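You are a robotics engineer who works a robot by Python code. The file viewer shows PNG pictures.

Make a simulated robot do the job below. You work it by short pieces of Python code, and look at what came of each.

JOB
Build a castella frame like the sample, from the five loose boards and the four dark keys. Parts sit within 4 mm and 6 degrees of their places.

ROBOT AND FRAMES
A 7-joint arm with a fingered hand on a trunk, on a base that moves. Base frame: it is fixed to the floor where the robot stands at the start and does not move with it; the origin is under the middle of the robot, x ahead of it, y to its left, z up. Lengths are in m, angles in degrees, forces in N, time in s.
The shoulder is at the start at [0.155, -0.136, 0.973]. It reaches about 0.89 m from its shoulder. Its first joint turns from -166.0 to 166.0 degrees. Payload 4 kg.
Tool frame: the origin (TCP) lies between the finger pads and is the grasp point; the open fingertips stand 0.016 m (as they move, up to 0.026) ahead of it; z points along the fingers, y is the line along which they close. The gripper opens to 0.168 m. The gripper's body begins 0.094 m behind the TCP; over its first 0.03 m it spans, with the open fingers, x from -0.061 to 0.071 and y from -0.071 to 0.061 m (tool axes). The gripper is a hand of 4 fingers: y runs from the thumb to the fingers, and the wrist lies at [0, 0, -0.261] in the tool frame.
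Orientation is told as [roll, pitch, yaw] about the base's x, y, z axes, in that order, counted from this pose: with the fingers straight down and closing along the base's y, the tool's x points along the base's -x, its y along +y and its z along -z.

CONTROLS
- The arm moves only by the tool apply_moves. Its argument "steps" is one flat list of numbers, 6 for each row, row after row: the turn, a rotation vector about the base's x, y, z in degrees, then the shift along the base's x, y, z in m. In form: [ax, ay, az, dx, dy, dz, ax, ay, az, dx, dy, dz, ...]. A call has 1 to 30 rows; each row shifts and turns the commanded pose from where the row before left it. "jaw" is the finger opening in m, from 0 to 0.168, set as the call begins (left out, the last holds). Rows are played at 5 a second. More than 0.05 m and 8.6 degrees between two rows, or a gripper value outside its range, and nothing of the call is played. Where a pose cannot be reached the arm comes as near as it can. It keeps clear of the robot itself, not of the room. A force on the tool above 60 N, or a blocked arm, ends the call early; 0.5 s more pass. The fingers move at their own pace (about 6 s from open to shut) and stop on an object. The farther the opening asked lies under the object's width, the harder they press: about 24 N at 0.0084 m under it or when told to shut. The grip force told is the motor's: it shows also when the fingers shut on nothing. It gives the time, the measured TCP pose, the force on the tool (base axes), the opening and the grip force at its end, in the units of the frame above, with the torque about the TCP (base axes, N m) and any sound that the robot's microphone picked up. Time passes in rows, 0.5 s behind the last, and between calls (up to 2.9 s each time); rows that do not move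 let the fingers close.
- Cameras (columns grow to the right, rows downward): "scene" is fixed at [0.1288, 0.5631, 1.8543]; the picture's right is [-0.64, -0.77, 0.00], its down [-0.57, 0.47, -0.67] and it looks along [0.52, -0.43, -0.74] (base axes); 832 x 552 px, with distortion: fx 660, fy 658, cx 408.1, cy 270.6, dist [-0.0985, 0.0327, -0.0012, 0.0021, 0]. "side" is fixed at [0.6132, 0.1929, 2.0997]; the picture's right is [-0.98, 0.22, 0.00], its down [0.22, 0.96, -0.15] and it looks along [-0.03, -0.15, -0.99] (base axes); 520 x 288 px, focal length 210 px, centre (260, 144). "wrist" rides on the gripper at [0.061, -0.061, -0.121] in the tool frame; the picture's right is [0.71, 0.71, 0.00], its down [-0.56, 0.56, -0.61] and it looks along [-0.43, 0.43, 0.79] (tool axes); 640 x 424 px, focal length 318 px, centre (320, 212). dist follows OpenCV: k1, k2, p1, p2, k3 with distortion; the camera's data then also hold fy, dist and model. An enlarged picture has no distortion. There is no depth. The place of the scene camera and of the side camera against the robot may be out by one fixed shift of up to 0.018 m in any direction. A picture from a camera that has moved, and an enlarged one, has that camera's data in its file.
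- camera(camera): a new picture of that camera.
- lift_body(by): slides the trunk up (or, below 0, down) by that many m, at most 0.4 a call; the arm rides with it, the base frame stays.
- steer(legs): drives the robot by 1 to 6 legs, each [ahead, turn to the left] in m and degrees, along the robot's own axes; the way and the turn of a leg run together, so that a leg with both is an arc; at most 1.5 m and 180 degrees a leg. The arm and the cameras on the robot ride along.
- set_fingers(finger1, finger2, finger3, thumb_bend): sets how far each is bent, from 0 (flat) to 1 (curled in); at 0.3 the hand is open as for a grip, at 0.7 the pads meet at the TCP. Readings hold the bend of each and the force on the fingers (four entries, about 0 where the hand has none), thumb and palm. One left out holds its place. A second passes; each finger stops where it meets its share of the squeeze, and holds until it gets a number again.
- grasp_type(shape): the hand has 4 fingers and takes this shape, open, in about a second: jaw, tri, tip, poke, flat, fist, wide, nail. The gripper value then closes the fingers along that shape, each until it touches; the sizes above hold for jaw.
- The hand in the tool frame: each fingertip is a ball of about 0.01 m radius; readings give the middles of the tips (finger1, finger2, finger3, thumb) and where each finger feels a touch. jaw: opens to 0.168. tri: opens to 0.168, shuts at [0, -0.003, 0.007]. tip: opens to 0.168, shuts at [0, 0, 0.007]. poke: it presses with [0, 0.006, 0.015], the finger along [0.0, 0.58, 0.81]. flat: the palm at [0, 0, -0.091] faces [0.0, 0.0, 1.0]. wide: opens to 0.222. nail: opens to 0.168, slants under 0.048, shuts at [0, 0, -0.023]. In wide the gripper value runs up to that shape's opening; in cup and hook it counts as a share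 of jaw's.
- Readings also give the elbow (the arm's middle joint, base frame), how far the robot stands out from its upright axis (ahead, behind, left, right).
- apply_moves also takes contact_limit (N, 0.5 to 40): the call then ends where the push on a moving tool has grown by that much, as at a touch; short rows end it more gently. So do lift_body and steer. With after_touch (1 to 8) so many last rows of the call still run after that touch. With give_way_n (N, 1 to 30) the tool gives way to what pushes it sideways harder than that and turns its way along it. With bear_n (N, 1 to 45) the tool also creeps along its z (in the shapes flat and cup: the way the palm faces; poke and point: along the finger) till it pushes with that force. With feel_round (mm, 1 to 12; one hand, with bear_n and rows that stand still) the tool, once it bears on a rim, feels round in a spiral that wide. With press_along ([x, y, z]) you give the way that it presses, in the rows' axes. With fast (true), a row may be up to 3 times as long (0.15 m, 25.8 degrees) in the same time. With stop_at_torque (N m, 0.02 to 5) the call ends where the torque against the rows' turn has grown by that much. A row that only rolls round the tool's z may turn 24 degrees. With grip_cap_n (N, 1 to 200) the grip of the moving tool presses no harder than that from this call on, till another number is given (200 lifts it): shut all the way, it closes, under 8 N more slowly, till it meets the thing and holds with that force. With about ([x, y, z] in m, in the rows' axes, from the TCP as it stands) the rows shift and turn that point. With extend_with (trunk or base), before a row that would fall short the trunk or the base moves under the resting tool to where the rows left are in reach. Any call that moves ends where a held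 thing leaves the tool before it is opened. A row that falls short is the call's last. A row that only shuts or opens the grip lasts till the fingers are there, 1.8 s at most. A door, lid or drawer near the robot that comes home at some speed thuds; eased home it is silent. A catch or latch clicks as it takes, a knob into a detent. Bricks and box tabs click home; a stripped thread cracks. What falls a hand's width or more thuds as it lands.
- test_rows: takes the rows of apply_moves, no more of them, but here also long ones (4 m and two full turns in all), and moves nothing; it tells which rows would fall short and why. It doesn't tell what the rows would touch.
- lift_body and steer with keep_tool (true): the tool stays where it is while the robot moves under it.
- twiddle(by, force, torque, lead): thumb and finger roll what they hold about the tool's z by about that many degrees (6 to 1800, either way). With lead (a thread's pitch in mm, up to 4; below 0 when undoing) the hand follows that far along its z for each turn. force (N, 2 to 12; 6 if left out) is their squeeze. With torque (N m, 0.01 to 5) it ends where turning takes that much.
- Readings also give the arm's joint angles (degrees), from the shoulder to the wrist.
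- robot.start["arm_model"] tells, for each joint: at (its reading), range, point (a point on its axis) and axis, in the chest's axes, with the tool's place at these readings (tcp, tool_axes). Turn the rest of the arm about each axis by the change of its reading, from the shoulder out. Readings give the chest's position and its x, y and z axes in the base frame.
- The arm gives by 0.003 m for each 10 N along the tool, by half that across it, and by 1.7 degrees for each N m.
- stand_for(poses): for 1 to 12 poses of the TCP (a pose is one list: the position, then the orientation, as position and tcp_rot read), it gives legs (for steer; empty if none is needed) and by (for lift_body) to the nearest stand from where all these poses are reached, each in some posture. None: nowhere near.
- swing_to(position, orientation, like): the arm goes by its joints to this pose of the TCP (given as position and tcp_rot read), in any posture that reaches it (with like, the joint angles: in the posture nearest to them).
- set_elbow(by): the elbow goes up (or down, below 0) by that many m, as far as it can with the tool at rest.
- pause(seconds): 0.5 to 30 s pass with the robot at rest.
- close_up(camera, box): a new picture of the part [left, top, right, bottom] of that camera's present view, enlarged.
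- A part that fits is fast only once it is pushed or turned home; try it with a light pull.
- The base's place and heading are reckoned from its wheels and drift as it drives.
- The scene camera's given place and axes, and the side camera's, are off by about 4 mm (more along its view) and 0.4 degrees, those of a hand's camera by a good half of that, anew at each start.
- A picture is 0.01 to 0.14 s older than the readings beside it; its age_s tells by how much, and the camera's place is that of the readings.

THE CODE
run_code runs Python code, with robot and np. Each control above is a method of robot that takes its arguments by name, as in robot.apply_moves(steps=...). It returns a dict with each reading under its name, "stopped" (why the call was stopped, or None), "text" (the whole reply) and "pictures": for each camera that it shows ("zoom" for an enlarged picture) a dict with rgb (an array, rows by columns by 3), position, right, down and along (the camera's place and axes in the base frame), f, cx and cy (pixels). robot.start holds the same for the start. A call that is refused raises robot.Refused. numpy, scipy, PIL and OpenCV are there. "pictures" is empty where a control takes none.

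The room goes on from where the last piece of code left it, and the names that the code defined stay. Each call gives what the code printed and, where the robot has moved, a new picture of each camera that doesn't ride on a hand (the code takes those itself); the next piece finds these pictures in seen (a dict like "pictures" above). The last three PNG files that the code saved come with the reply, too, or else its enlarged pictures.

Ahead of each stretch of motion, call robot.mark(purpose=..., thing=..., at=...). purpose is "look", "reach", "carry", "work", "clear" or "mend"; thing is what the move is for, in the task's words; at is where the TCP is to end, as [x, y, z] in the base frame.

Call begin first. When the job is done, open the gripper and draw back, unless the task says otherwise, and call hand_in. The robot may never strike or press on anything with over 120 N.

Request:
begin()

```text
The code runs in /workdir/runs/start0.
clock: 0.0
position: [0.3274, -0.1386, 1.1777]
tcp_rot: [0.0, 0.0, -0.1]
wrist_force: [0.5, 0.1, -0.5]
ft_torque: [-0.01, 0.03, 0.0]
finger_gap: 0.1679
finger_force: 0.2
shape: jaw
bend: [0.3, 0.3, 0.3, 0.3]
finger forces: [0.1, 0.1, 0.0, 0.1, 0.0, 0.0]
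fingertips: [[0.0927, -0.0002, 0.006], [0.0003, 0.0925, 0.0072], [-0.0936, 0.0007, 0.0065], [-0.0003, -0.0926, 0.0074]]
joint angles: [55.0, -54.2, -26.0, 95.3, 0.0, 110.7, -90.7]
elbow: [0.0742, -0.1367, 1.3037]
trunk travel left (down, up): [-0.537, 0.053]
robot x, y, heading: [-0.0013, 0.0022, -0.2]
stands out: [0.433, 0.255, 0.267, 0.267]
chest position: [-0.0017, -0.0001, 1.0526]
chest axes: [[1.0, 0.0, 0.0], [0.0, 1.0, 0.0], [0.0, 0.0, 1.0]]
at 0 s; pictures: scene, side
```

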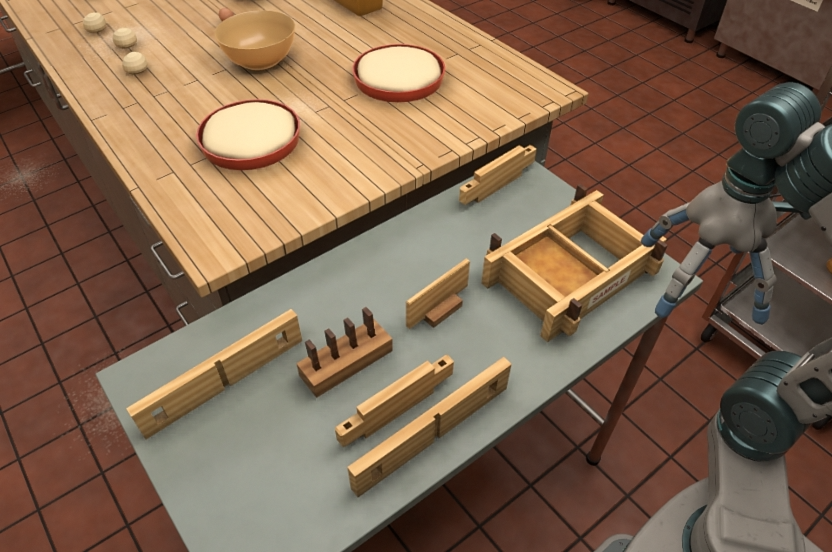

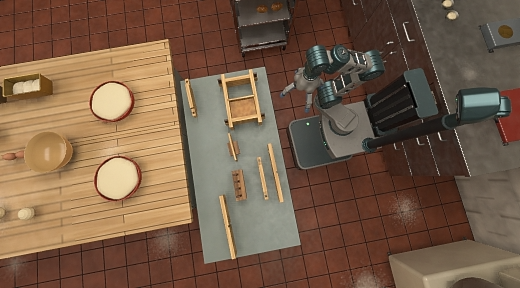

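```python
from PIL import Image
import json
print(robot.start.keys())
print(robot.start['arm_model'])
def save(p,name): Image.fromarray(np.asarray(p['rgb']).astype(np.uint8)).save(name)
def cu(cam,box,name):
    r=robot.close_up(camera=cam,box=box); p=r['pictures']['zoom']; save(p,name); return p
z1=cu('scene',[470,170,690,350],'z1.png')
z2=cu('scene',[280,280,530,510],'z2.png')
z3=cu('side',[170,55,320,275],'z3.png')
for z in (z1,z2,z3): print({k:(v if k!='rgb' else v.shape) for k,v in z.items()})
```

```text
dict_keys(['stopped', 'text', 'clock', 'position', 'tcp_rot', 'wrist_force', 'ft_torque', 'finger_gap', 'finger_force', 'shape', 'bend', 'finger forces', 'fingertips', 'joint angles', 'elbow', 'trunk travel left (down, up)', 'robot x, y, heading', 'stands out', 'chest position', 'chest axes', 'pictures', 'arm_model'])
{'at': [54.95, -54.21, -25.99, 95.31, -0.01, 110.68, -90.74], 'range': [[-164.0, 164.0], [-135.0, 135.0], [-84.0, 118.0], [2.0, 147.0], [-84.0, 84.0], [-115.0, 115.0], [-172.0, 172.0]], 'point': [[0.06, 0.0, -0.1597], [0.1553, -0.1359, -0.0797], [0.1553, -0.1359, 0.0001], [0.0727, -0.1348, 0.2516], [0.2579, -0.1372, 0.3599], [0.328, -0.1381, 0.3863], [0.328, -0.1381, 0.3163]], 'axis': [[0.0, 0.0, -1.0], [0.0, 0.0, -1.0], [0.013, 0.9999, 0.0], [0.013, 0.9999, 0.0], [0.353, -0.0046, -0.9356], [0.0128, 0.9999, -0.0001], [0.0, -0.0001, -1.0]], 'slides': [False, False, False, False, False, False, False], 'tcp': [0.328, -0.1381, 0.1255], 'tool_axes': [[-1.0, 0.0, 0.0], [0.0, 1.0, -0.0001], [0.0, -0.0001, -1.0]]}
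{'position': array([0.1288, 0.5631, 1.8543]), 'right': array([-0.6405, -0.768 ,  0.    ]), 'down': array([-0.5673,  0.4731, -0.6741]), 'along': array([ 0.5177, -0.4317, -0.7386]), 'f': 1977.0, 'cx': -106.0, 'cy': 307.0, 'age_s': 0.019, 'rgb': (550, 832, 3)}
{'position': array([0.1288, 0.5631, 1.8543]), 'right': array([-0.6405, -0.768 ,  0.    ]), 'down': array([-0.5673,  0.4731, -0.6741]), 'along': array([ 0.5177, -0.4317, -0.7386]), 'f': 1544.0, 'cx': 424.2, 'cy': -22.3, 'age_s': 0.019, 'rgb': (550, 832, 3)}
{'position': array([0.6132, 0.1929, 2.0997]), 'right': array([-0.9759,  0.2181,  0.    ]), 'down': array([ 0.2155,  0.9644, -0.1535]), 'along': array([-0.0335, -0.1498, -0.9881]), 'f': 275.4, 'cx': 279.6, 'cy': 116.5, 'age_s': 0.018, 'rgb': (288, 520, 3)}
at 0 s; pictures: z1.png, z2.png, z3.png
```

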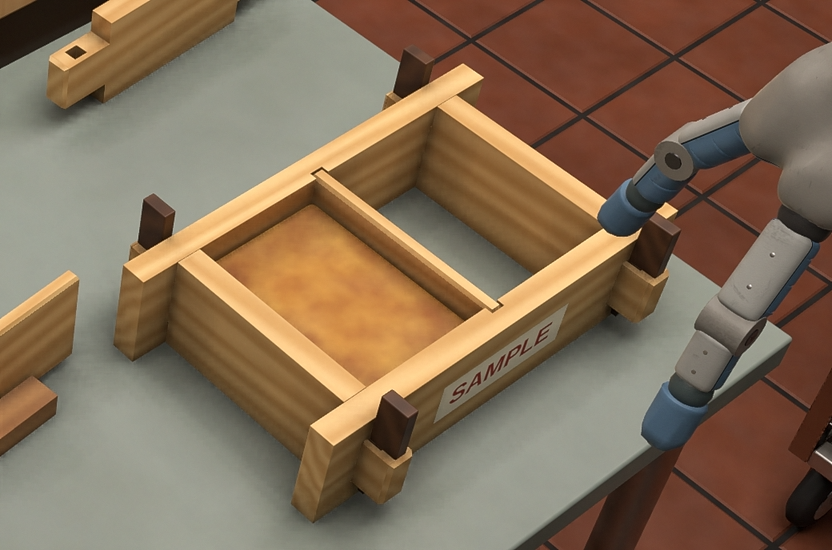

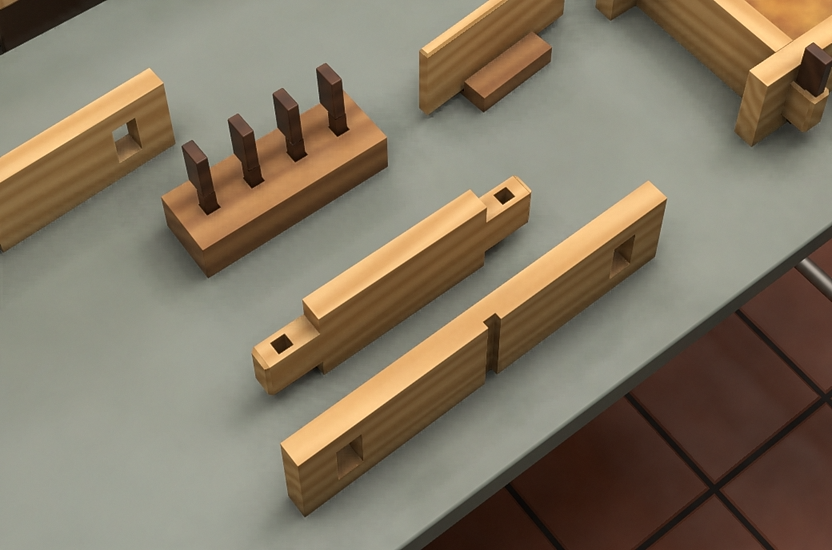

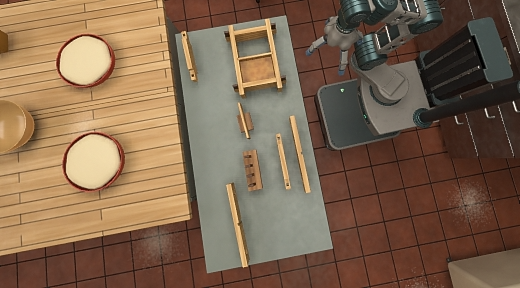

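```python
s1=cu('side',[195,68,295,128],'z1.png')
s2=cu('side',[205,130,305,210],'z2.png')
s3=cu('side',[185,190,285,262],'z3.png')
for z in (s1,s2,s3): print({k:(v if k!='rgb' else v.shape) for k,v in z.items()})
```

```text
{'position': array([0.6132, 0.1929, 2.0997]), 'right': array([-0.9759,  0.2181,  0.    ]), 'down': array([ 0.2155,  0.9644, -0.1535]), 'along': array([-0.0335, -0.1498, -0.9881]), 'f': 1009.9, 'cx': 332.0, 'cy': 364.8, 'age_s': 0.018, 'rgb': (288, 520, 3)}
{'position': array([0.6132, 0.1929, 2.0997]), 'right': array([-0.9759,  0.2181,  0.    ]), 'down': array([ 0.2155,  0.9644, -0.1535]), 'along': array([-0.0335, -0.1498, -0.9881]), 'f': 757.4, 'cx': 278.0, 'cy': 50.4, 'age_s': 0.018, 'rgb': (288, 520, 3)}
{'position': array([0.6132, 0.1929, 2.0997]), 'right': array([-0.9759,  0.2181,  0.    ]), 'down': array([ 0.2155,  0.9644, -0.1535]), 'along': array([-0.0335, -0.1498, -0.9881]), 'f': 841.6, 'cx': 360.0, 'cy': -184.0, 'age_s': 0.018, 'rgb': (288, 520, 3)}
at 0 s; pictures: z1.png, z2.png, z3.png
```

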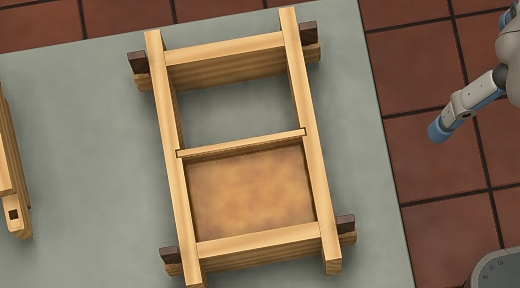

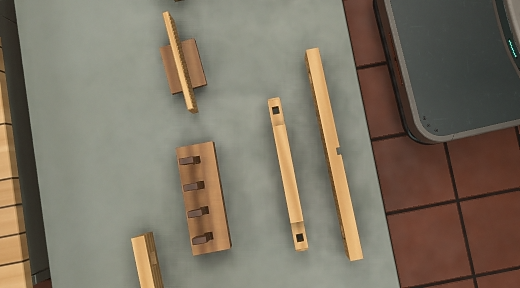

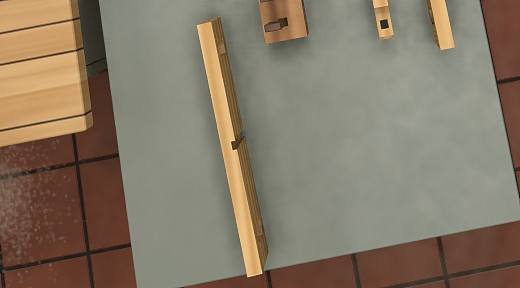

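```python
c1=cu('scene',[115,300,315,445],'z1.png')
c2=cu('scene',[280,295,420,400],'z2.png')
c3=cu('scene',[370,245,510,340],'z3.png')
```

```text
at 0 s; pictures: z1.png, z2.png, z3.png
```

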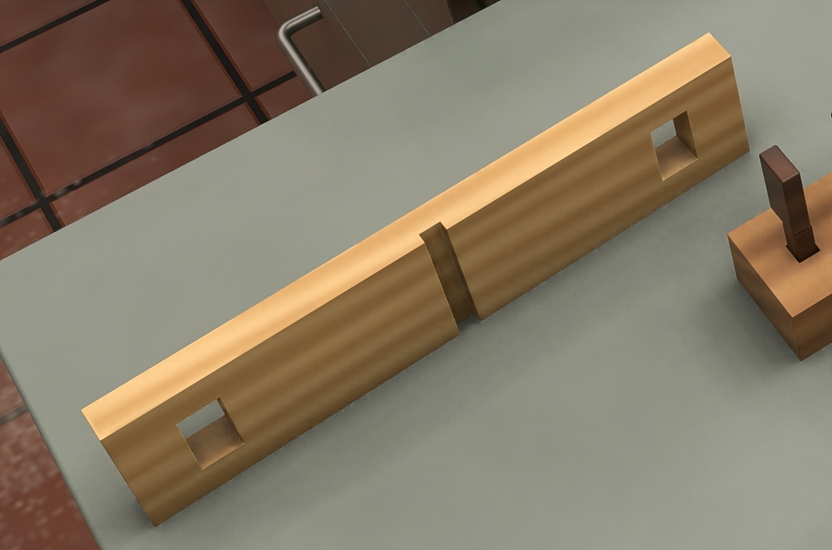

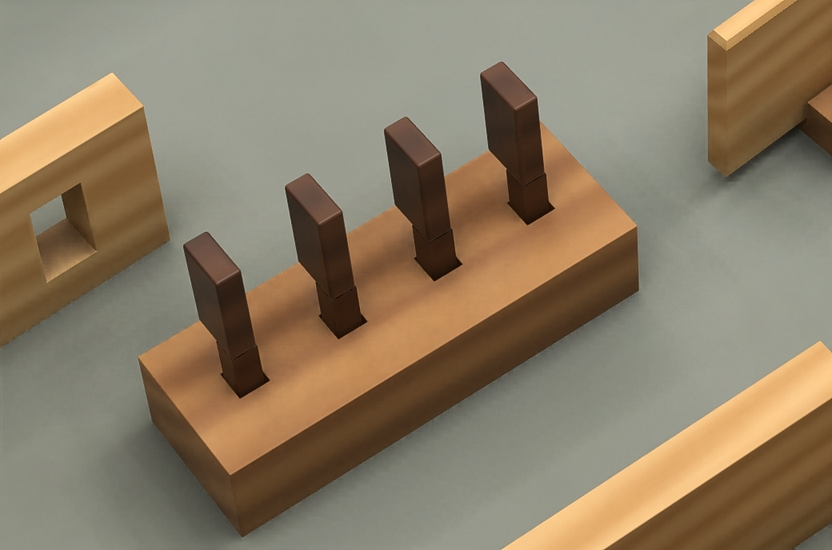

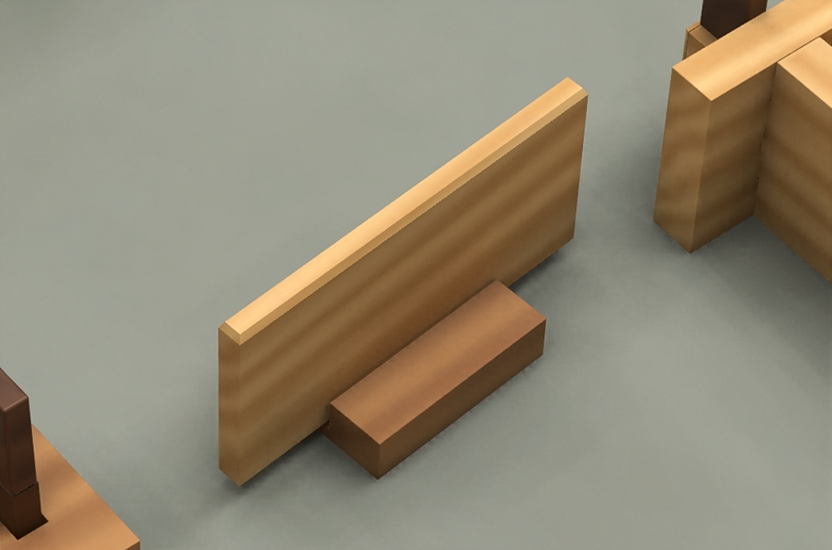

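```python
c4=cu('scene',[325,345,465,450],'z1.png')
c5=cu('scene',[430,128,570,220],'z2.png')
c6=cu('scene',[330,350,530,500],'z3.png')
```

```text
at 0 s; pictures: z1.png, z2.png, z3.png
```

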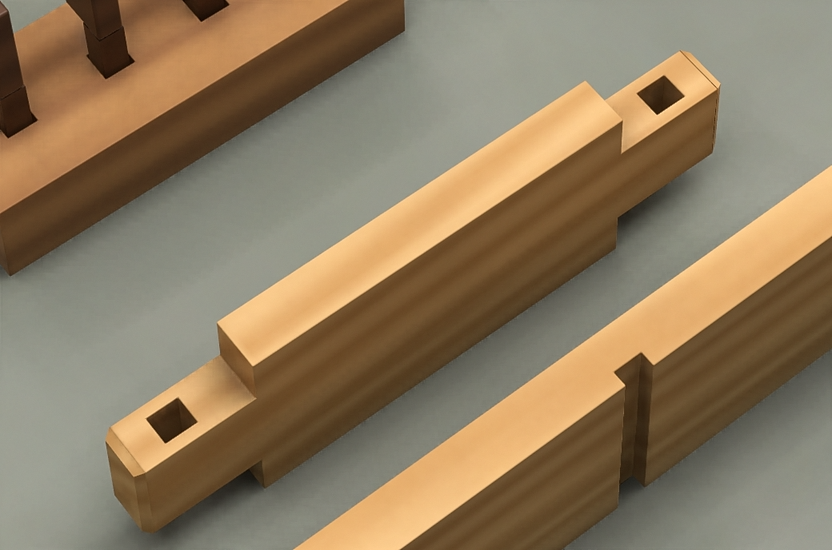

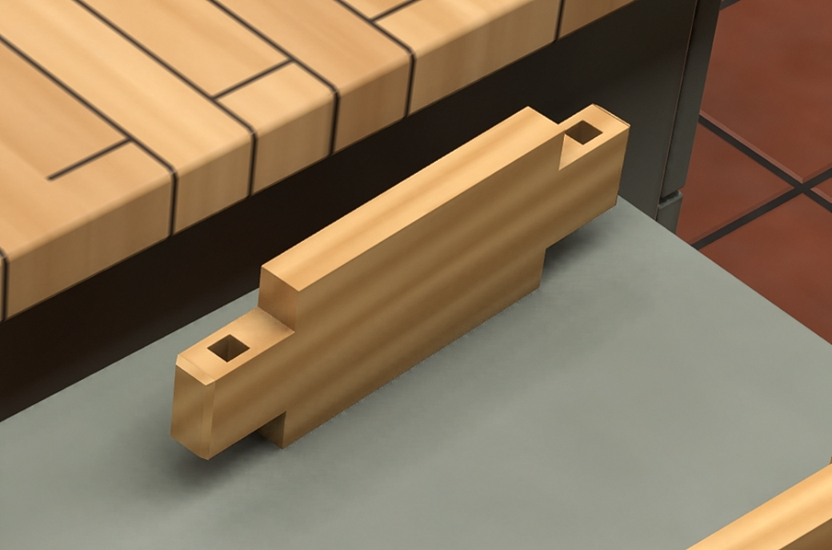

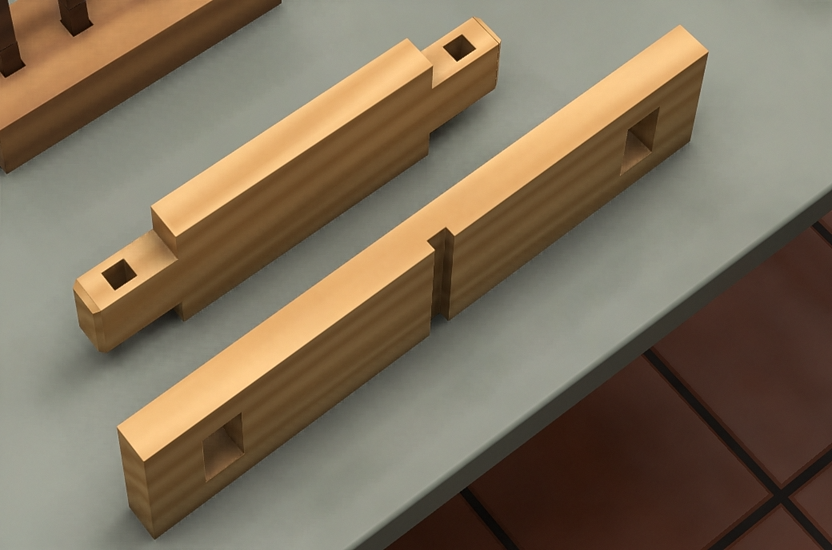

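```python
c7=cu('scene',[520,275,610,345],'z1.png')
c8=cu('scene',[470,180,610,290],'z2.png')
w0=robot.camera(camera='wrist')['pictures']['wrist']; save(w0,'z3.png')
print({k:(v if k!='rgb' else v.shape) for k,v in w0.items()})
for z in (c1,c2,c3,c4,c5,c6,c7,c8): print(z['f'],z['cx'],z['cy'])
```

```text
{'position': array([ 0.2662, -0.198 ,  1.2978]), 'right': array([-0.7067,  0.7075,  0.0019]), 'down': array([0.5592, 0.5571, 0.614 ]), 'along': array([ 0.4333,  0.4349, -0.7893]), 'f': 317.5, 'cx': 320.0, 'cy': 212.0, 'age_s': 0.018, 'rgb': (424, 640, 3)}
2413.0 1138.5 -108.4
3409.3 719.2 -126.4
3803.4 231.6 147.8
3392.5 484.8 -384.3
3885.4 -128.8 848.9
2360.9 337.1 -285.6
5118.1 -808.3 -34.7
3261.7 -240.3 452.9
at 0 s; pictures: z1.png, z2.png, z3.png
```

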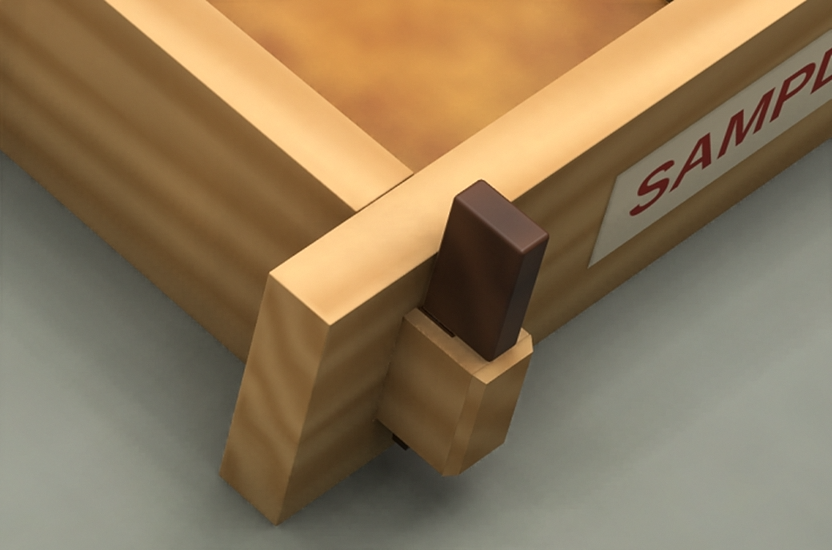

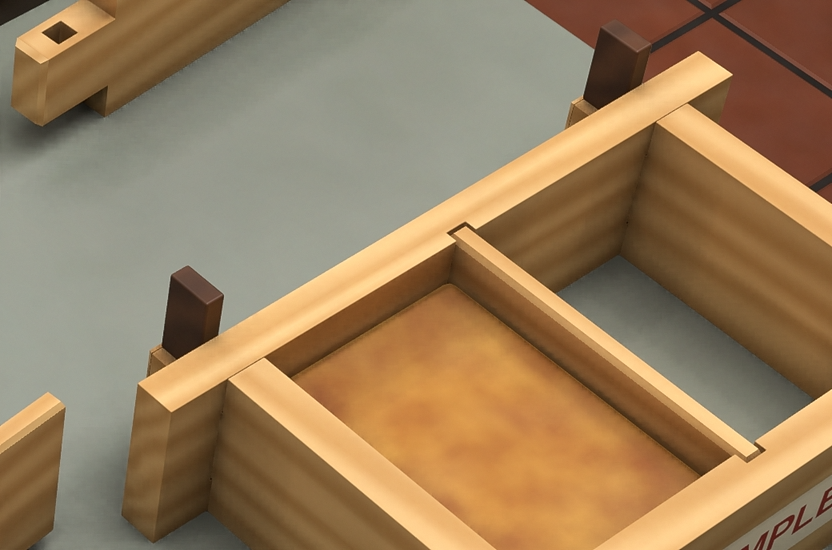

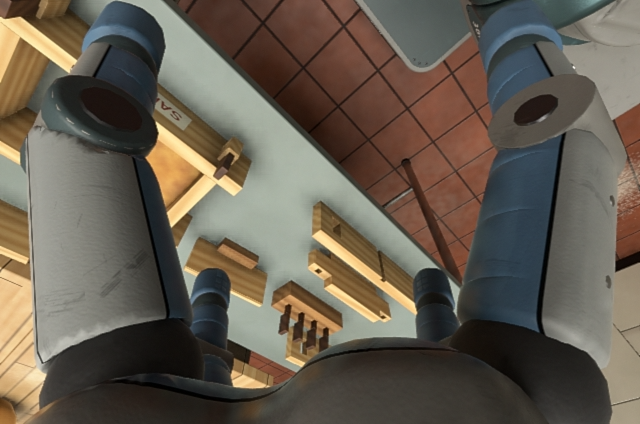

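```python
import cv2
def ray(p,u,v):
    d=p['along']+p['right']*(u-p['cx'])/p['f']+p['down']*(v-p['cy'])/p.get('fy',p['f'])
    return np.array(p['position']),d/np.linalg.norm(d)
def proj(p,X):
    X=np.asarray(X,float)-p['position']; z=X@p['along']
    return np.stack([p['cx']+p['f']*(X@p['right'])/z,p['cy']+p.get('fy',p['f'])*(X@p['down'])/z],-1)
def tri(*obs):
    A=np.zeros((3,3));b=np.zeros(3);R=[ray(*o) for o in obs]
    for o,d in R:
        M=np.eye(3)-np.outer(d,d);A+=M;b+=M@o
    X=np.linalg.solve(A,b)
    return X,[np.linalg.norm(np.cross(X-o,d)) for o,d in R]
def onz(p,u,v,z):
    o,d=ray(p,u,v);return o+d*(z-o[2])/d[2]
np.set_printoptions(precision=4,suppress=True,linewidth=160)
for n,o in dict(A1=((c6,681,25),(s2,305,50)),A2=((c6,709,51),(s2,318,48)),A3=((c6,145,461),(s2,363,258)),A4=((c6,118,428),(s2,350,261)),
  B1=((c1,710,33),(s3,197,25)),B2=((c1,731,56),(s3,211,22)),B3=((c1,101,440),(s3,262,274)),B4=((c1,82,410),(s3,247,277)),
  S1=((c7,270,273),(s1,326,261)),S2=((c7,330,325),(s1,342,258)),S3=((c8,698,52),(s1,144,32)),S4=((c8,732,73),(s1,160,29))).items():
    print(n,*tri(*o))
k1=cu('side',[218,166,262,204],'k.png')
def big(p,name,s=3,box=None):
    im=np.asarray(p['rgb']).astype(np.uint8)
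    if box: im=im[box[1]:box[3],box[0]:box[2]]
    Image.fromarray(cv2.resize(im,None,fx=s,fy=s,interpolation=cv2.INTER_CUBIC)).save(name)
big(k1,'z1.png',2.5)
k2=cu('scene',[300,322,350,375],'k.png')
im=(np.clip((np.asarray(k2['rgb'])/255.)**0.55,0,1)*255).astype(np.uint8);Image.fromarray(im).save('z2.png')
k3=cu('wrist',[262,275,352,355],'z3.png')
```

```text
A1 [0.5286 0.019  0.9138] [np.float64(0.003717229890750733), np.float64(0.003717229890750676)]
A2 [0.5082 0.021  0.9167] [np.float64(0.0034801746366009065), np.float64(0.0034801746366009715)]
A3 [0.5149 0.3497 0.918 ] [np.float64(0.0033190029299219534), np.float64(0.0033190029299218953)]
A4 [0.5349 0.3496 0.9164] [np.float64(0.003683468284031215), np.float64(0.0036834682840311524)]
B1 [0.8515 0.2442 0.9179] [np.float64(0.004103415456070754), np.float64(0.004103415456070642)]
B2 [0.8319 0.2444 0.9186] [np.float64(0.00406391552066078), np.float64(0.004063915520660793)]
B3 [0.828  0.5733 0.9201] [np.float64(0.004774537343679221), np.float64(0.004774537343679336)]
B4 [0.8483 0.5733 0.9187] [np.float64(0.004493583840601512), np.float64(0.00449358384060154)]
S1 [ 0.5503 -0.1141  0.9166] [np.float64(0.00330371163815188), np.float64(0.0033037116381519254)]
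S2 [ 0.5308 -0.1134  0.9165] [np.float64(0.0031271091886331003), np.float64(0.003127109188633141)]
S3 [ 0.7085 -0.4526  0.9141] [np.float64(0.0034025184278070196), np.float64(0.0034025184278069793)]
S4 [ 0.6883 -0.4505  0.9167] [np.float64(0.0030389983004404965), np.float64(0.0030389983004405507)]
at 0 s; pictures: k.png, z2.png, z3.png
```

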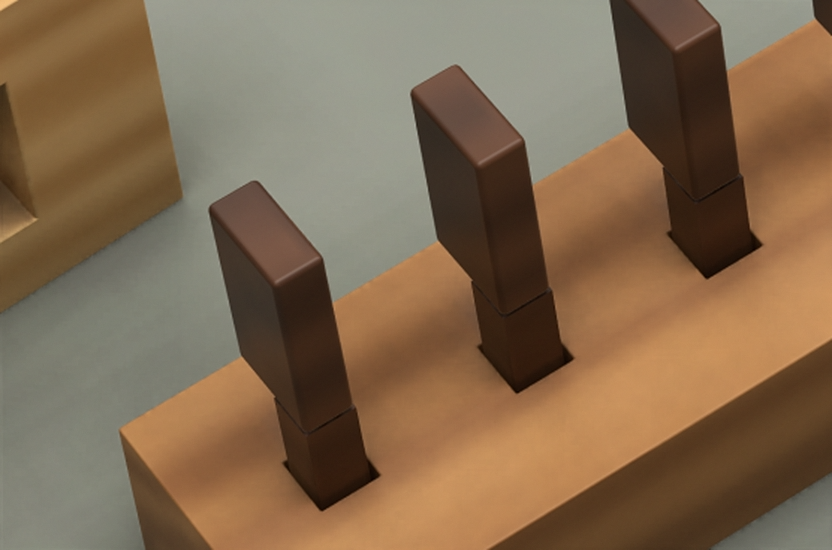

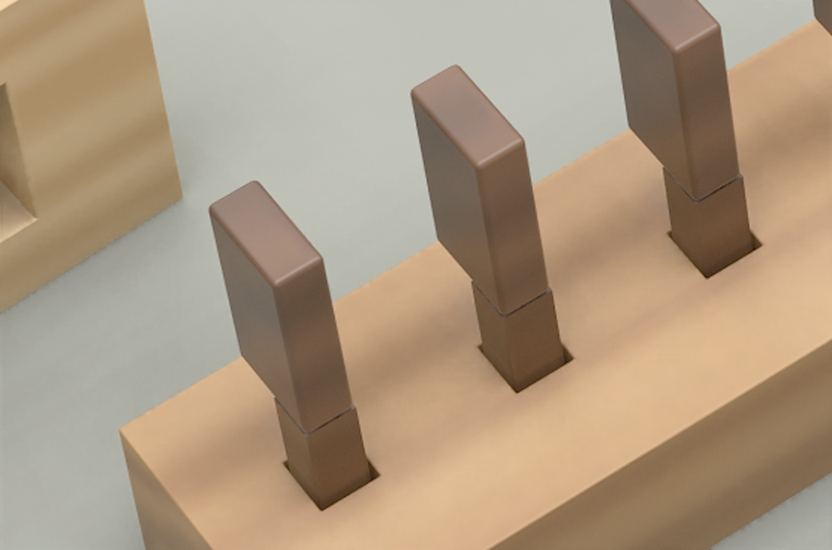

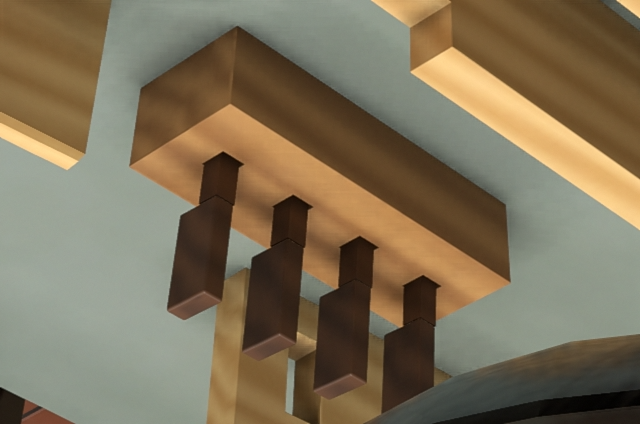

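```python
wa=cu('wrist',[295,195,425,330],'z1.png')
wb=cu('wrist',[175,120,285,250],'z2.png')
wc=cu('wrist',[178,228,278,312],'z3.png')
for z in (wa,wb,wc,k3): print({k:(v if k!='rgb' else v.shape) for k,v in z.items()})
```

```text
{'position': array([ 0.2662, -0.198 ,  1.2978]), 'right': array([-0.7067,  0.7075,  0.0019]), 'down': array([0.5592, 0.5571, 0.614 ]), 'along': array([ 0.4333,  0.4349, -0.7893]), 'f': 997.2, 'cx': 194.4, 'cy': 53.4, 'age_s': 0.018, 'rgb': (424, 640, 3)}
{'position': array([ 0.2662, -0.198 ,  1.2978]), 'right': array([-0.7067,  0.7075,  0.0019]), 'down': array([0.5592, 0.5571, 0.614 ]), 'along': array([ 0.4333,  0.4349, -0.7893]), 'f': 1035.6, 'cx': 613.5, 'cy': 300.1, 'age_s': 0.018, 'rgb': (424, 640, 3)}
{'position': array([ 0.2662, -0.198 ,  1.2978]), 'right': array([-0.7067,  0.7075,  0.0019]), 'down': array([0.5592, 0.5571, 0.614 ]), 'along': array([ 0.4333,  0.4349, -0.7893]), 'f': 1602.7, 'cx': 784.4, 'cy': -80.8, 'age_s': 0.018, 'rgb': (424, 640, 3)}
{'position': array([ 0.2662, -0.198 ,  1.2978]), 'right': array([-0.7067,  0.7075,  0.0019]), 'down': array([0.5592, 0.5571, 0.614 ]), 'along': array([ 0.4333,  0.4349, -0.7893]), 'f': 1682.8, 'cx': 388.9, 'cy': -333.9, 'age_s': 0.018, 'rgb': (424, 640, 3)}
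at 0 s; pictures: z1.png, z2.png, z3.png
```

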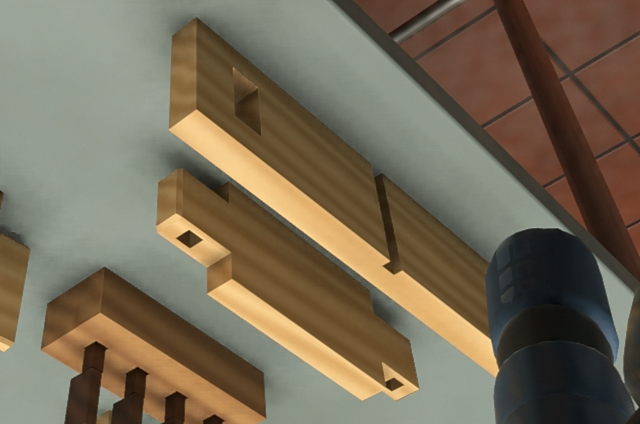

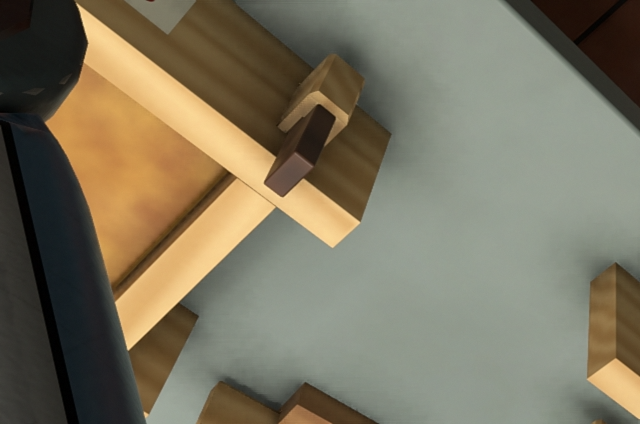

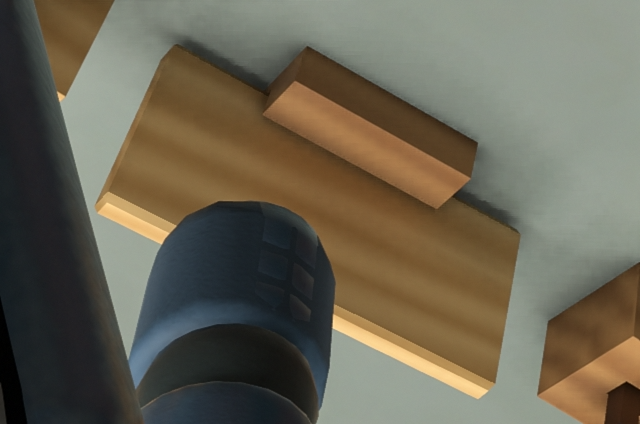

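```python
from scipy.optimize import least_squares
from scipy.spatial.transform import Rotation as Rot
P0=dict(zt=0.847,H=0.07,L=0.33,T=0.02,m=0.125,mw=0.022,m0=0.017,m1=0.053,gw=0.012,gd=0.006,Lb=0.14,Te=0.02,t0=0.018,t1=0.052,tl=0.045,h0=0.02,h1=0.032,hw=0.011,
 DL=0.15,DT=0.009,DH=0.07,Dc=0.002,RL=0.16,RW=0.056,RH=0.04,
 Ax=0.522,Ay=0.185,Aa=-1.,Bx=0.84,By=0.409,Ba=0.6,E1x=0.59,E1y=0.2,E1a=-3.,E2x=0.92,E2y=-0.35,E2a=1.,Dx=0.72,Dy=0.0,Da=3.,Rx=0.73,Ry=0.21,Ra=-3.,Sx=0.62,Sy=-0.28,Sa=-1.)
for c in ('sc','sd','wr'):
    for k in range(6): P0[c+str(k)]=0.
for k in range(3): P0['cs'+str(k)]=0.
def W(P,o,n,u,z):
    a=np.radians(P[o+'a']);return np.array([P[o+'x']+n*np.cos(a)-u*np.sin(a),P[o+'y']+n*np.sin(a)+u*np.cos(a),P['zt']+z])
def kind(p):
    z=p['position'][2]; return 'sd' if z>2 else 'sc' if z>1.8 else 'wr'
def corr(p,P):
    c=kind(p);R=np.stack([p['right'],p['down'],p['along']],1)
    U,_,Vt=np.linalg.svd(R);R=U@Vt
    t=np.array([P[c+str(k)] for k in range(3)]);w=np.array([P[c+str(k)] for k in range(3,6)])
    R2=R@Rot.from_rotvec(np.radians(w)).as_matrix()
    q=dict(p);q['position']=p['position']+R@t+(np.array([P['cs0'],P['cs1'],P['cs2']]) if c!='wr' else 0)
    q['right'],q['down'],q['along']=R2.T;return q
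def Lc(o,n,u,t): return lambda P:W(P,o,n*P['T']/2,u*P['L']/2,t*P['H'])
def Lg(o,i,u,t): return lambda P:W(P,o,-P['T']/2+i*P['gd'],u*P['gw']/2,t*P['H'])
def Lm(o,u,out,t,n=-1): return lambda P:W(P,o,n*P['T']/2,u*(P['m']+out*P['mw']/2),P['m1'] if t else P['m0'])
def Ec(o,n,u,z): return lambda P:W(P,o,n*P['Te']/2,u*P['Lb']/2,P[z] if z else 0)
def Eh(o,n,u,out): return lambda P:W(P,o,n*P['hw']/2,u*(P['Lb']/2+(P['h1'] if out else P['h0'])),P['t1'])
def Et(o,n,u): return lambda P:W(P,o,n*P['Te']/2,u*(P['Lb']/2+P['tl']),P['t1'])
def Dc(n,u,t): return lambda P:W(P,'D',n*P['DT']/2,u*P['DL']/2,P['DH']-P['Dc'] if t else P['Dc'])
def Rc(n,u,t): return lambda P:W(P,'R',n*P['RW']/2,u*P['RL']/2,t*P['RH'])
def Sc(side,out,u,t): return lambda P:W(P,'S',side*(P['Lb']/2+out*P['T']+0.0002),u*P['L']/2,t*P['H'])
OB=[]
def add(p,*a):
    for f,u,v in a: OB.append((p,f,u,v))
add(c6,(Lc('A',1,-1,1),681,25),(Lc('A',-1,-1,1),709,51),(Lc('A',-1,1,1),145,461),(Lc('A',1,1,1),118,428),(Lc('A',-1,-1,0),690,142),(Lc('A',-1,1,0),155,539),(Lc('A',1,1,0),129,508),
 (Lg('A',0,-1,1),455,235),(Lg('A',1,-1,1),446,227),(Lg('A',1,1,1),427,241),(Lg('A',0,1,1),435,249),(Lg('A',0,-1,0),449,319),(Lg('A',0,1,0),430,333),
 (Lm('A',-1,1,1),659,107),(Lm('A',-1,-1,1),628,129),(Lm('A',-1,-1,0),620,176),(Lm('A',-1,1,0),652,153),(Lm('A',1,-1,1),241,412),(Lm('A',1,1,1),203,440),(Lm('A',1,1,0),207,484),(Lm('A',1,-1,0),244,456))
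add(c1,(Lc('B',1,-1,1),710,33),(Lc('B',-1,-1,1),731,56),(Lc('B',-1,1,1),101,440),(Lc('B',1,1,1),82,410),(Lc('B',-1,-1,0),749,152),(Lc('B',-1,1,0),155,526),
 (Lg('B',0,-1,1),446,230),(Lg('B',1,-1,1),440,222),(Lg('B',1,1,1),419,234),(Lg('B',0,1,1),425,243),(Lg('B',0,-1,0),480,321),(Lg('B',0,1,0),459,335),
 (Lm('B',-1,1,1),686,110),(Lm('B',-1,-1,1),651,131),(Lm('B',-1,-1,0),663,180),(Lm('B',-1,1,0),697,158),(Lm('B',1,-1,1),221,397),(Lm('B',1,1,1),176,425),(Lm('B',1,1,0),202,470),(Lm('B',1,-1,0),245,442))
o='E1'
add(c4,(Ec(o,1,-1,'H'),585,81),(Ec(o,-1,-1,'H'),622,121),(Ec(o,-1,1,'H'),253,367),(Ec(o,1,1,'H'),218,321),(Ec(o,-1,-1,0),616,249),(Ec(o,-1,1,0),265,488),
 (Ec(o,-1,-1,'t1'),621,154),(Ec(o,-1,1,'t1'),256,399),(Ec(o,1,1,'t1'),221,355),(Ec(o,-1,-1,'t0'),618,217),(Ec(o,-1,1,'t0'),262,459),
 (Eh(o,1,1,0),179,398),(Eh(o,-1,1,0),197,421),(Eh(o,-1,1,1),165,443),(Eh(o,1,1,1),147,420),(Eh(o,1,-1,1),665,75),(Eh(o,-1,-1,1),685,96),(Eh(o,-1,-1,0),657,115),(Eh(o,1,-1,0),637,94),
 (Et(o,1,1),110,428),(Et(o,-1,1),145,473),(Et(o,1,-1),681,51),(Et(o,-1,-1),716,89))
add(wa,(Ec(o,1,-1,'H'),207,293),(Ec(o,-1,-1,'H'),232,278),(Ec(o,1,1,'H'),364,400),(Ec(o,-1,-1,'t1'),232,252),(Ec(o,1,-1,'t1'),207,267),(Eh(o,1,-1,1),177,237),(Eh(o,-1,-1,1),190,230),(Eh(o,-1,-1,0),203,239),(Eh(o,1,-1,0),190,247),
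 (Lc('A',1,-1,1),169,129),(Lc('A',-1,-1,1),195,109),(Lc('A',-1,-1,0),197,17),(Lc('A',1,-1,0),172,37),(Lg('A',0,-1,1),391,260),(Lg('A',1,-1,1),383,266),(Lg('A',1,1,1),393,274),(Lg('A',0,1,1),402,268),
 (Lm('A',-1,1,0),233,66),(Lm('A',-1,-1,0),258,88),(Lm('A',-1,-1,1),260,136),(Lm('A',-1,1,1),235,115))
o='E2'
add(c5,(Ec(o,1,-1,'H'),528,107),(Ec(o,-1,-1,'H'),564,130),(Ec(o,-1,1,'H'),298,292),(Ec(o,1,1,'H'),261,265),(Ec(o,-1,-1,0),540,288),(Ec(o,-1,1,0),283,449),
 (Ec(o,-1,-1,'t1'),558,171),(Ec(o,-1,1,'t1'),294,331),(Ec(o,1,1,'t1'),258,306),(Ec(o,-1,-1,'t0'),546,249),(Ec(o,-1,1,'t0'),287,410),
 (Eh(o,1,1,0),229,334),(Eh(o,-1,1,0),250,348),(Eh(o,-1,1,1),227,362),(Eh(o,1,1,1),207,347),(Eh(o,1,-1,1),584,120),(Eh(o,-1,-1,1),603,132),(Eh(o,-1,-1,0),583,144),(Eh(o,1,-1,0),564,131))
add(c3,(Dc(-1,1,1),240,345),(Dc(1,1,1),219,328),(Dc(-1,-1,1),588,96),(Dc(-1,1,0),239,486),(Dc(1,1,0),219,468),(Dc(-1,-1,0),574,238))
add(wc,(Dc(-1,1,1),495,384),(Dc(-1,-1,1),108,193),(Dc(-1,-1,0),177,45),(Dc(-1,1,0),520,234))
add(c2,(Rc(1,1,1),139,357),(Rc(-1,1,1),231,474),(Rc(-1,-1,1),637,226),(Rc(-1,1,0),243,536),(Rc(-1,-1,0),638,291))
add(k3,(Rc(-1,-1,1),231,104),(Rc(1,-1,1),130,164),(Rc(-1,1,1),510,282),(Rc(-1,-1,0),238,26),(Rc(1,-1,0),141,88),(Rc(-1,1,0),506,204))
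add(s2,(Rc(1,-1,1),177,147),(Rc(-1,-1,1),213,141),(Rc(-1,1,1),229,248),(Rc(1,1,1),192,255),(Lc('A',1,-1,1),305,50),(Lc('A',-1,-1,1),318,48),(Lc('A',-1,1,1),363,258),(Lc('A',1,1,1),350,261))
add(s3,(Lc('B',1,-1,1),197,25),(Lc('B',-1,-1,1),211,22),(Lc('B',-1,1,1),262,274),(Lc('B',1,1,1),247,277))
add(s1,(Sc(-1,0,1,1),326,261),(Sc(-1,1,1,1),342,258),(Sc(1,1,-1,1),144,32),(Sc(1,0,-1,1),160,29))
add(c7,(Sc(-1,0,1,1),270,273),(Sc(-1,1,1,1),330,325),(Sc(-1,1,1,0),277,525),(Sc(-1,0,1,0),220,475))
add(c8,(Sc(1,1,-1,1),698,52),(Sc(1,0,-1,1),732,73),(Sc(1,1,1,1),139,383),(Sc(1,0,1,1),172,412),(Sc(1,0,1,0),153,542),(Sc(1,1,1,0),121,514))
add(wb,(Sc(-1,0,1,1),333,247),(Sc(-1,1,1,1),360,222),(Sc(-1,1,1,0),392,133))
def fit(P0,OB,free=None,verbose=True):
    keys=free or list(P0)
    def res(x,split=False):
        P=dict(P0);P.update(zip(keys,x));cc={};r=[]
        for p,f,u,v in OB:
            if id(p) not in cc: cc[id(p)]=corr(p,P)
            r+=list(proj(cc[id(p)],f(P))-[u,v])
        if split: return np.array(r).reshape(-1,2)
        for c,s in (('sc',1),('sd',1),('wr',0.6)):
            r+=[P[c+str(k)]/(s*(0.003,0.003,0.005,0.3,0.3,0.3)[k]) for k in range(6)]
        r+=[P['cs%d'%k]/0.008 for k in range(3)]
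        return np.array(r)
    s=least_squares(res,[P0[k] for k in keys],x_scale='jac')
    P=dict(P0);P.update(zip(keys,s.x));sd=np.sqrt(np.diag(np.linalg.pinv(s.jac.T@s.jac)))
    e=res(s.x,True)
    if verbose:
        print('rms',np.sqrt((e**2).mean()),[(i,OB[i][2:],e[i].round(1)) for i in range(len(e)) if np.abs(e[i]).max()>2])
        print('; '.join('%s %.4f±%.4f'%(k,P[k],d) for k,d in zip(keys,sd)))
    return P
P=fit(P0,OB)
```

```text
rms 0.7069974943661761 [(11, (449, 319), array([-0.9,  2.1]))]
zt 0.8429±0.0044; H 0.0789±0.0006; L 0.3279±0.0024; T 0.0195±0.0002; m 0.1244±0.0009; mw 0.0208±0.0003; m0 0.0185±0.0004; m1 0.0598±0.0006; gw 0.0111±0.0003; gd 0.0059±0.0002; Lb 0.1486±0.0011; Te 0.0196±0.0002; t0 0.0199±0.0004; t1 0.0593±0.0005; tl 0.0420±0.0004; h0 0.0193±0.0002; h1 0.0314±0.0003; hw 0.0104±0.0002; DL 0.1593±0.0012; DT 0.0097±0.0003; DH 0.0909±0.0009; Dc 0.0085±0.0004; RL 0.1684±0.0012; RW 0.0589±0.0005; RH 0.0390±0.0004; Ax 0.5099±0.0029; Ay 0.1962±0.0034; Aa -1.0446±0.1408; Bx 0.8268±0.0047; By 0.4199±0.0050; Ba 0.7505±0.1487; E1x 0.5864±0.0032; E1y 0.2124±0.0036; E1a -1.8231±0.1429; E2x 0.9023±0.0051; E2y -0.3455±0.0028; E2a 1.6895±0.1525; Dx 0.7158±0.0039; Dy 0.0053±0.0027; Da 3.1007±0.1747; Rx 0.7249±0.0040; Ry 0.2206±0.0037; Ra -2.2614±0.1637; Sx 0.6085±0.0033; Sy -0.2684±0.0023; Sa -1.9885±0.1439; sc0 -0.0007±0.0026; sc1 -0.0013±0.0027; sc2 -0.0037±0.0036; sc3 -0.2723±0.0560; sc4 -0.1006±0.1020; sc5 -0.2140±0.1038; sd0 0.0013±0.0028; sd1 0.0005±0.0026; sd2 0.0041±0.0036; sd3 0.0564±0.1339; sd4 0.3289±0.2022; sd5 -0.1655±0.1432; wr0 -0.0005±0.0018; wr1 -0.0001±0.0018; wr2 0.0001±0.0028; wr3 0.0950±0.0758; wr4 -0.1749±0.1060; wr5 0.0361±0.1142; cs0 -0.0054±0.0037; cs1 0.0078±0.0051; cs2 0.0022±0.0050
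at 0 s; pictures: none, as the robot has not moved
```

```python
r1=cu('scene',[560,300,832,552],'z1.png')
r2=cu('side',[265,35,445,180],'k.png'); big(r2,'z2.png',2.2)
r3=robot.camera(camera='side')['pictures']['side']; big(r3,'z3.png',2.5)
for z in (r1,r2,r3): print(z['f'],z['cx'],z['cy'])
import os; os.remove('k.png')
```

```text
1357.4 -105.2 -61.2
417.9 71.3 216.5
210.4 260.0 144.0
at 0 s; pictures: z1.png, z2.png, z3.png
```

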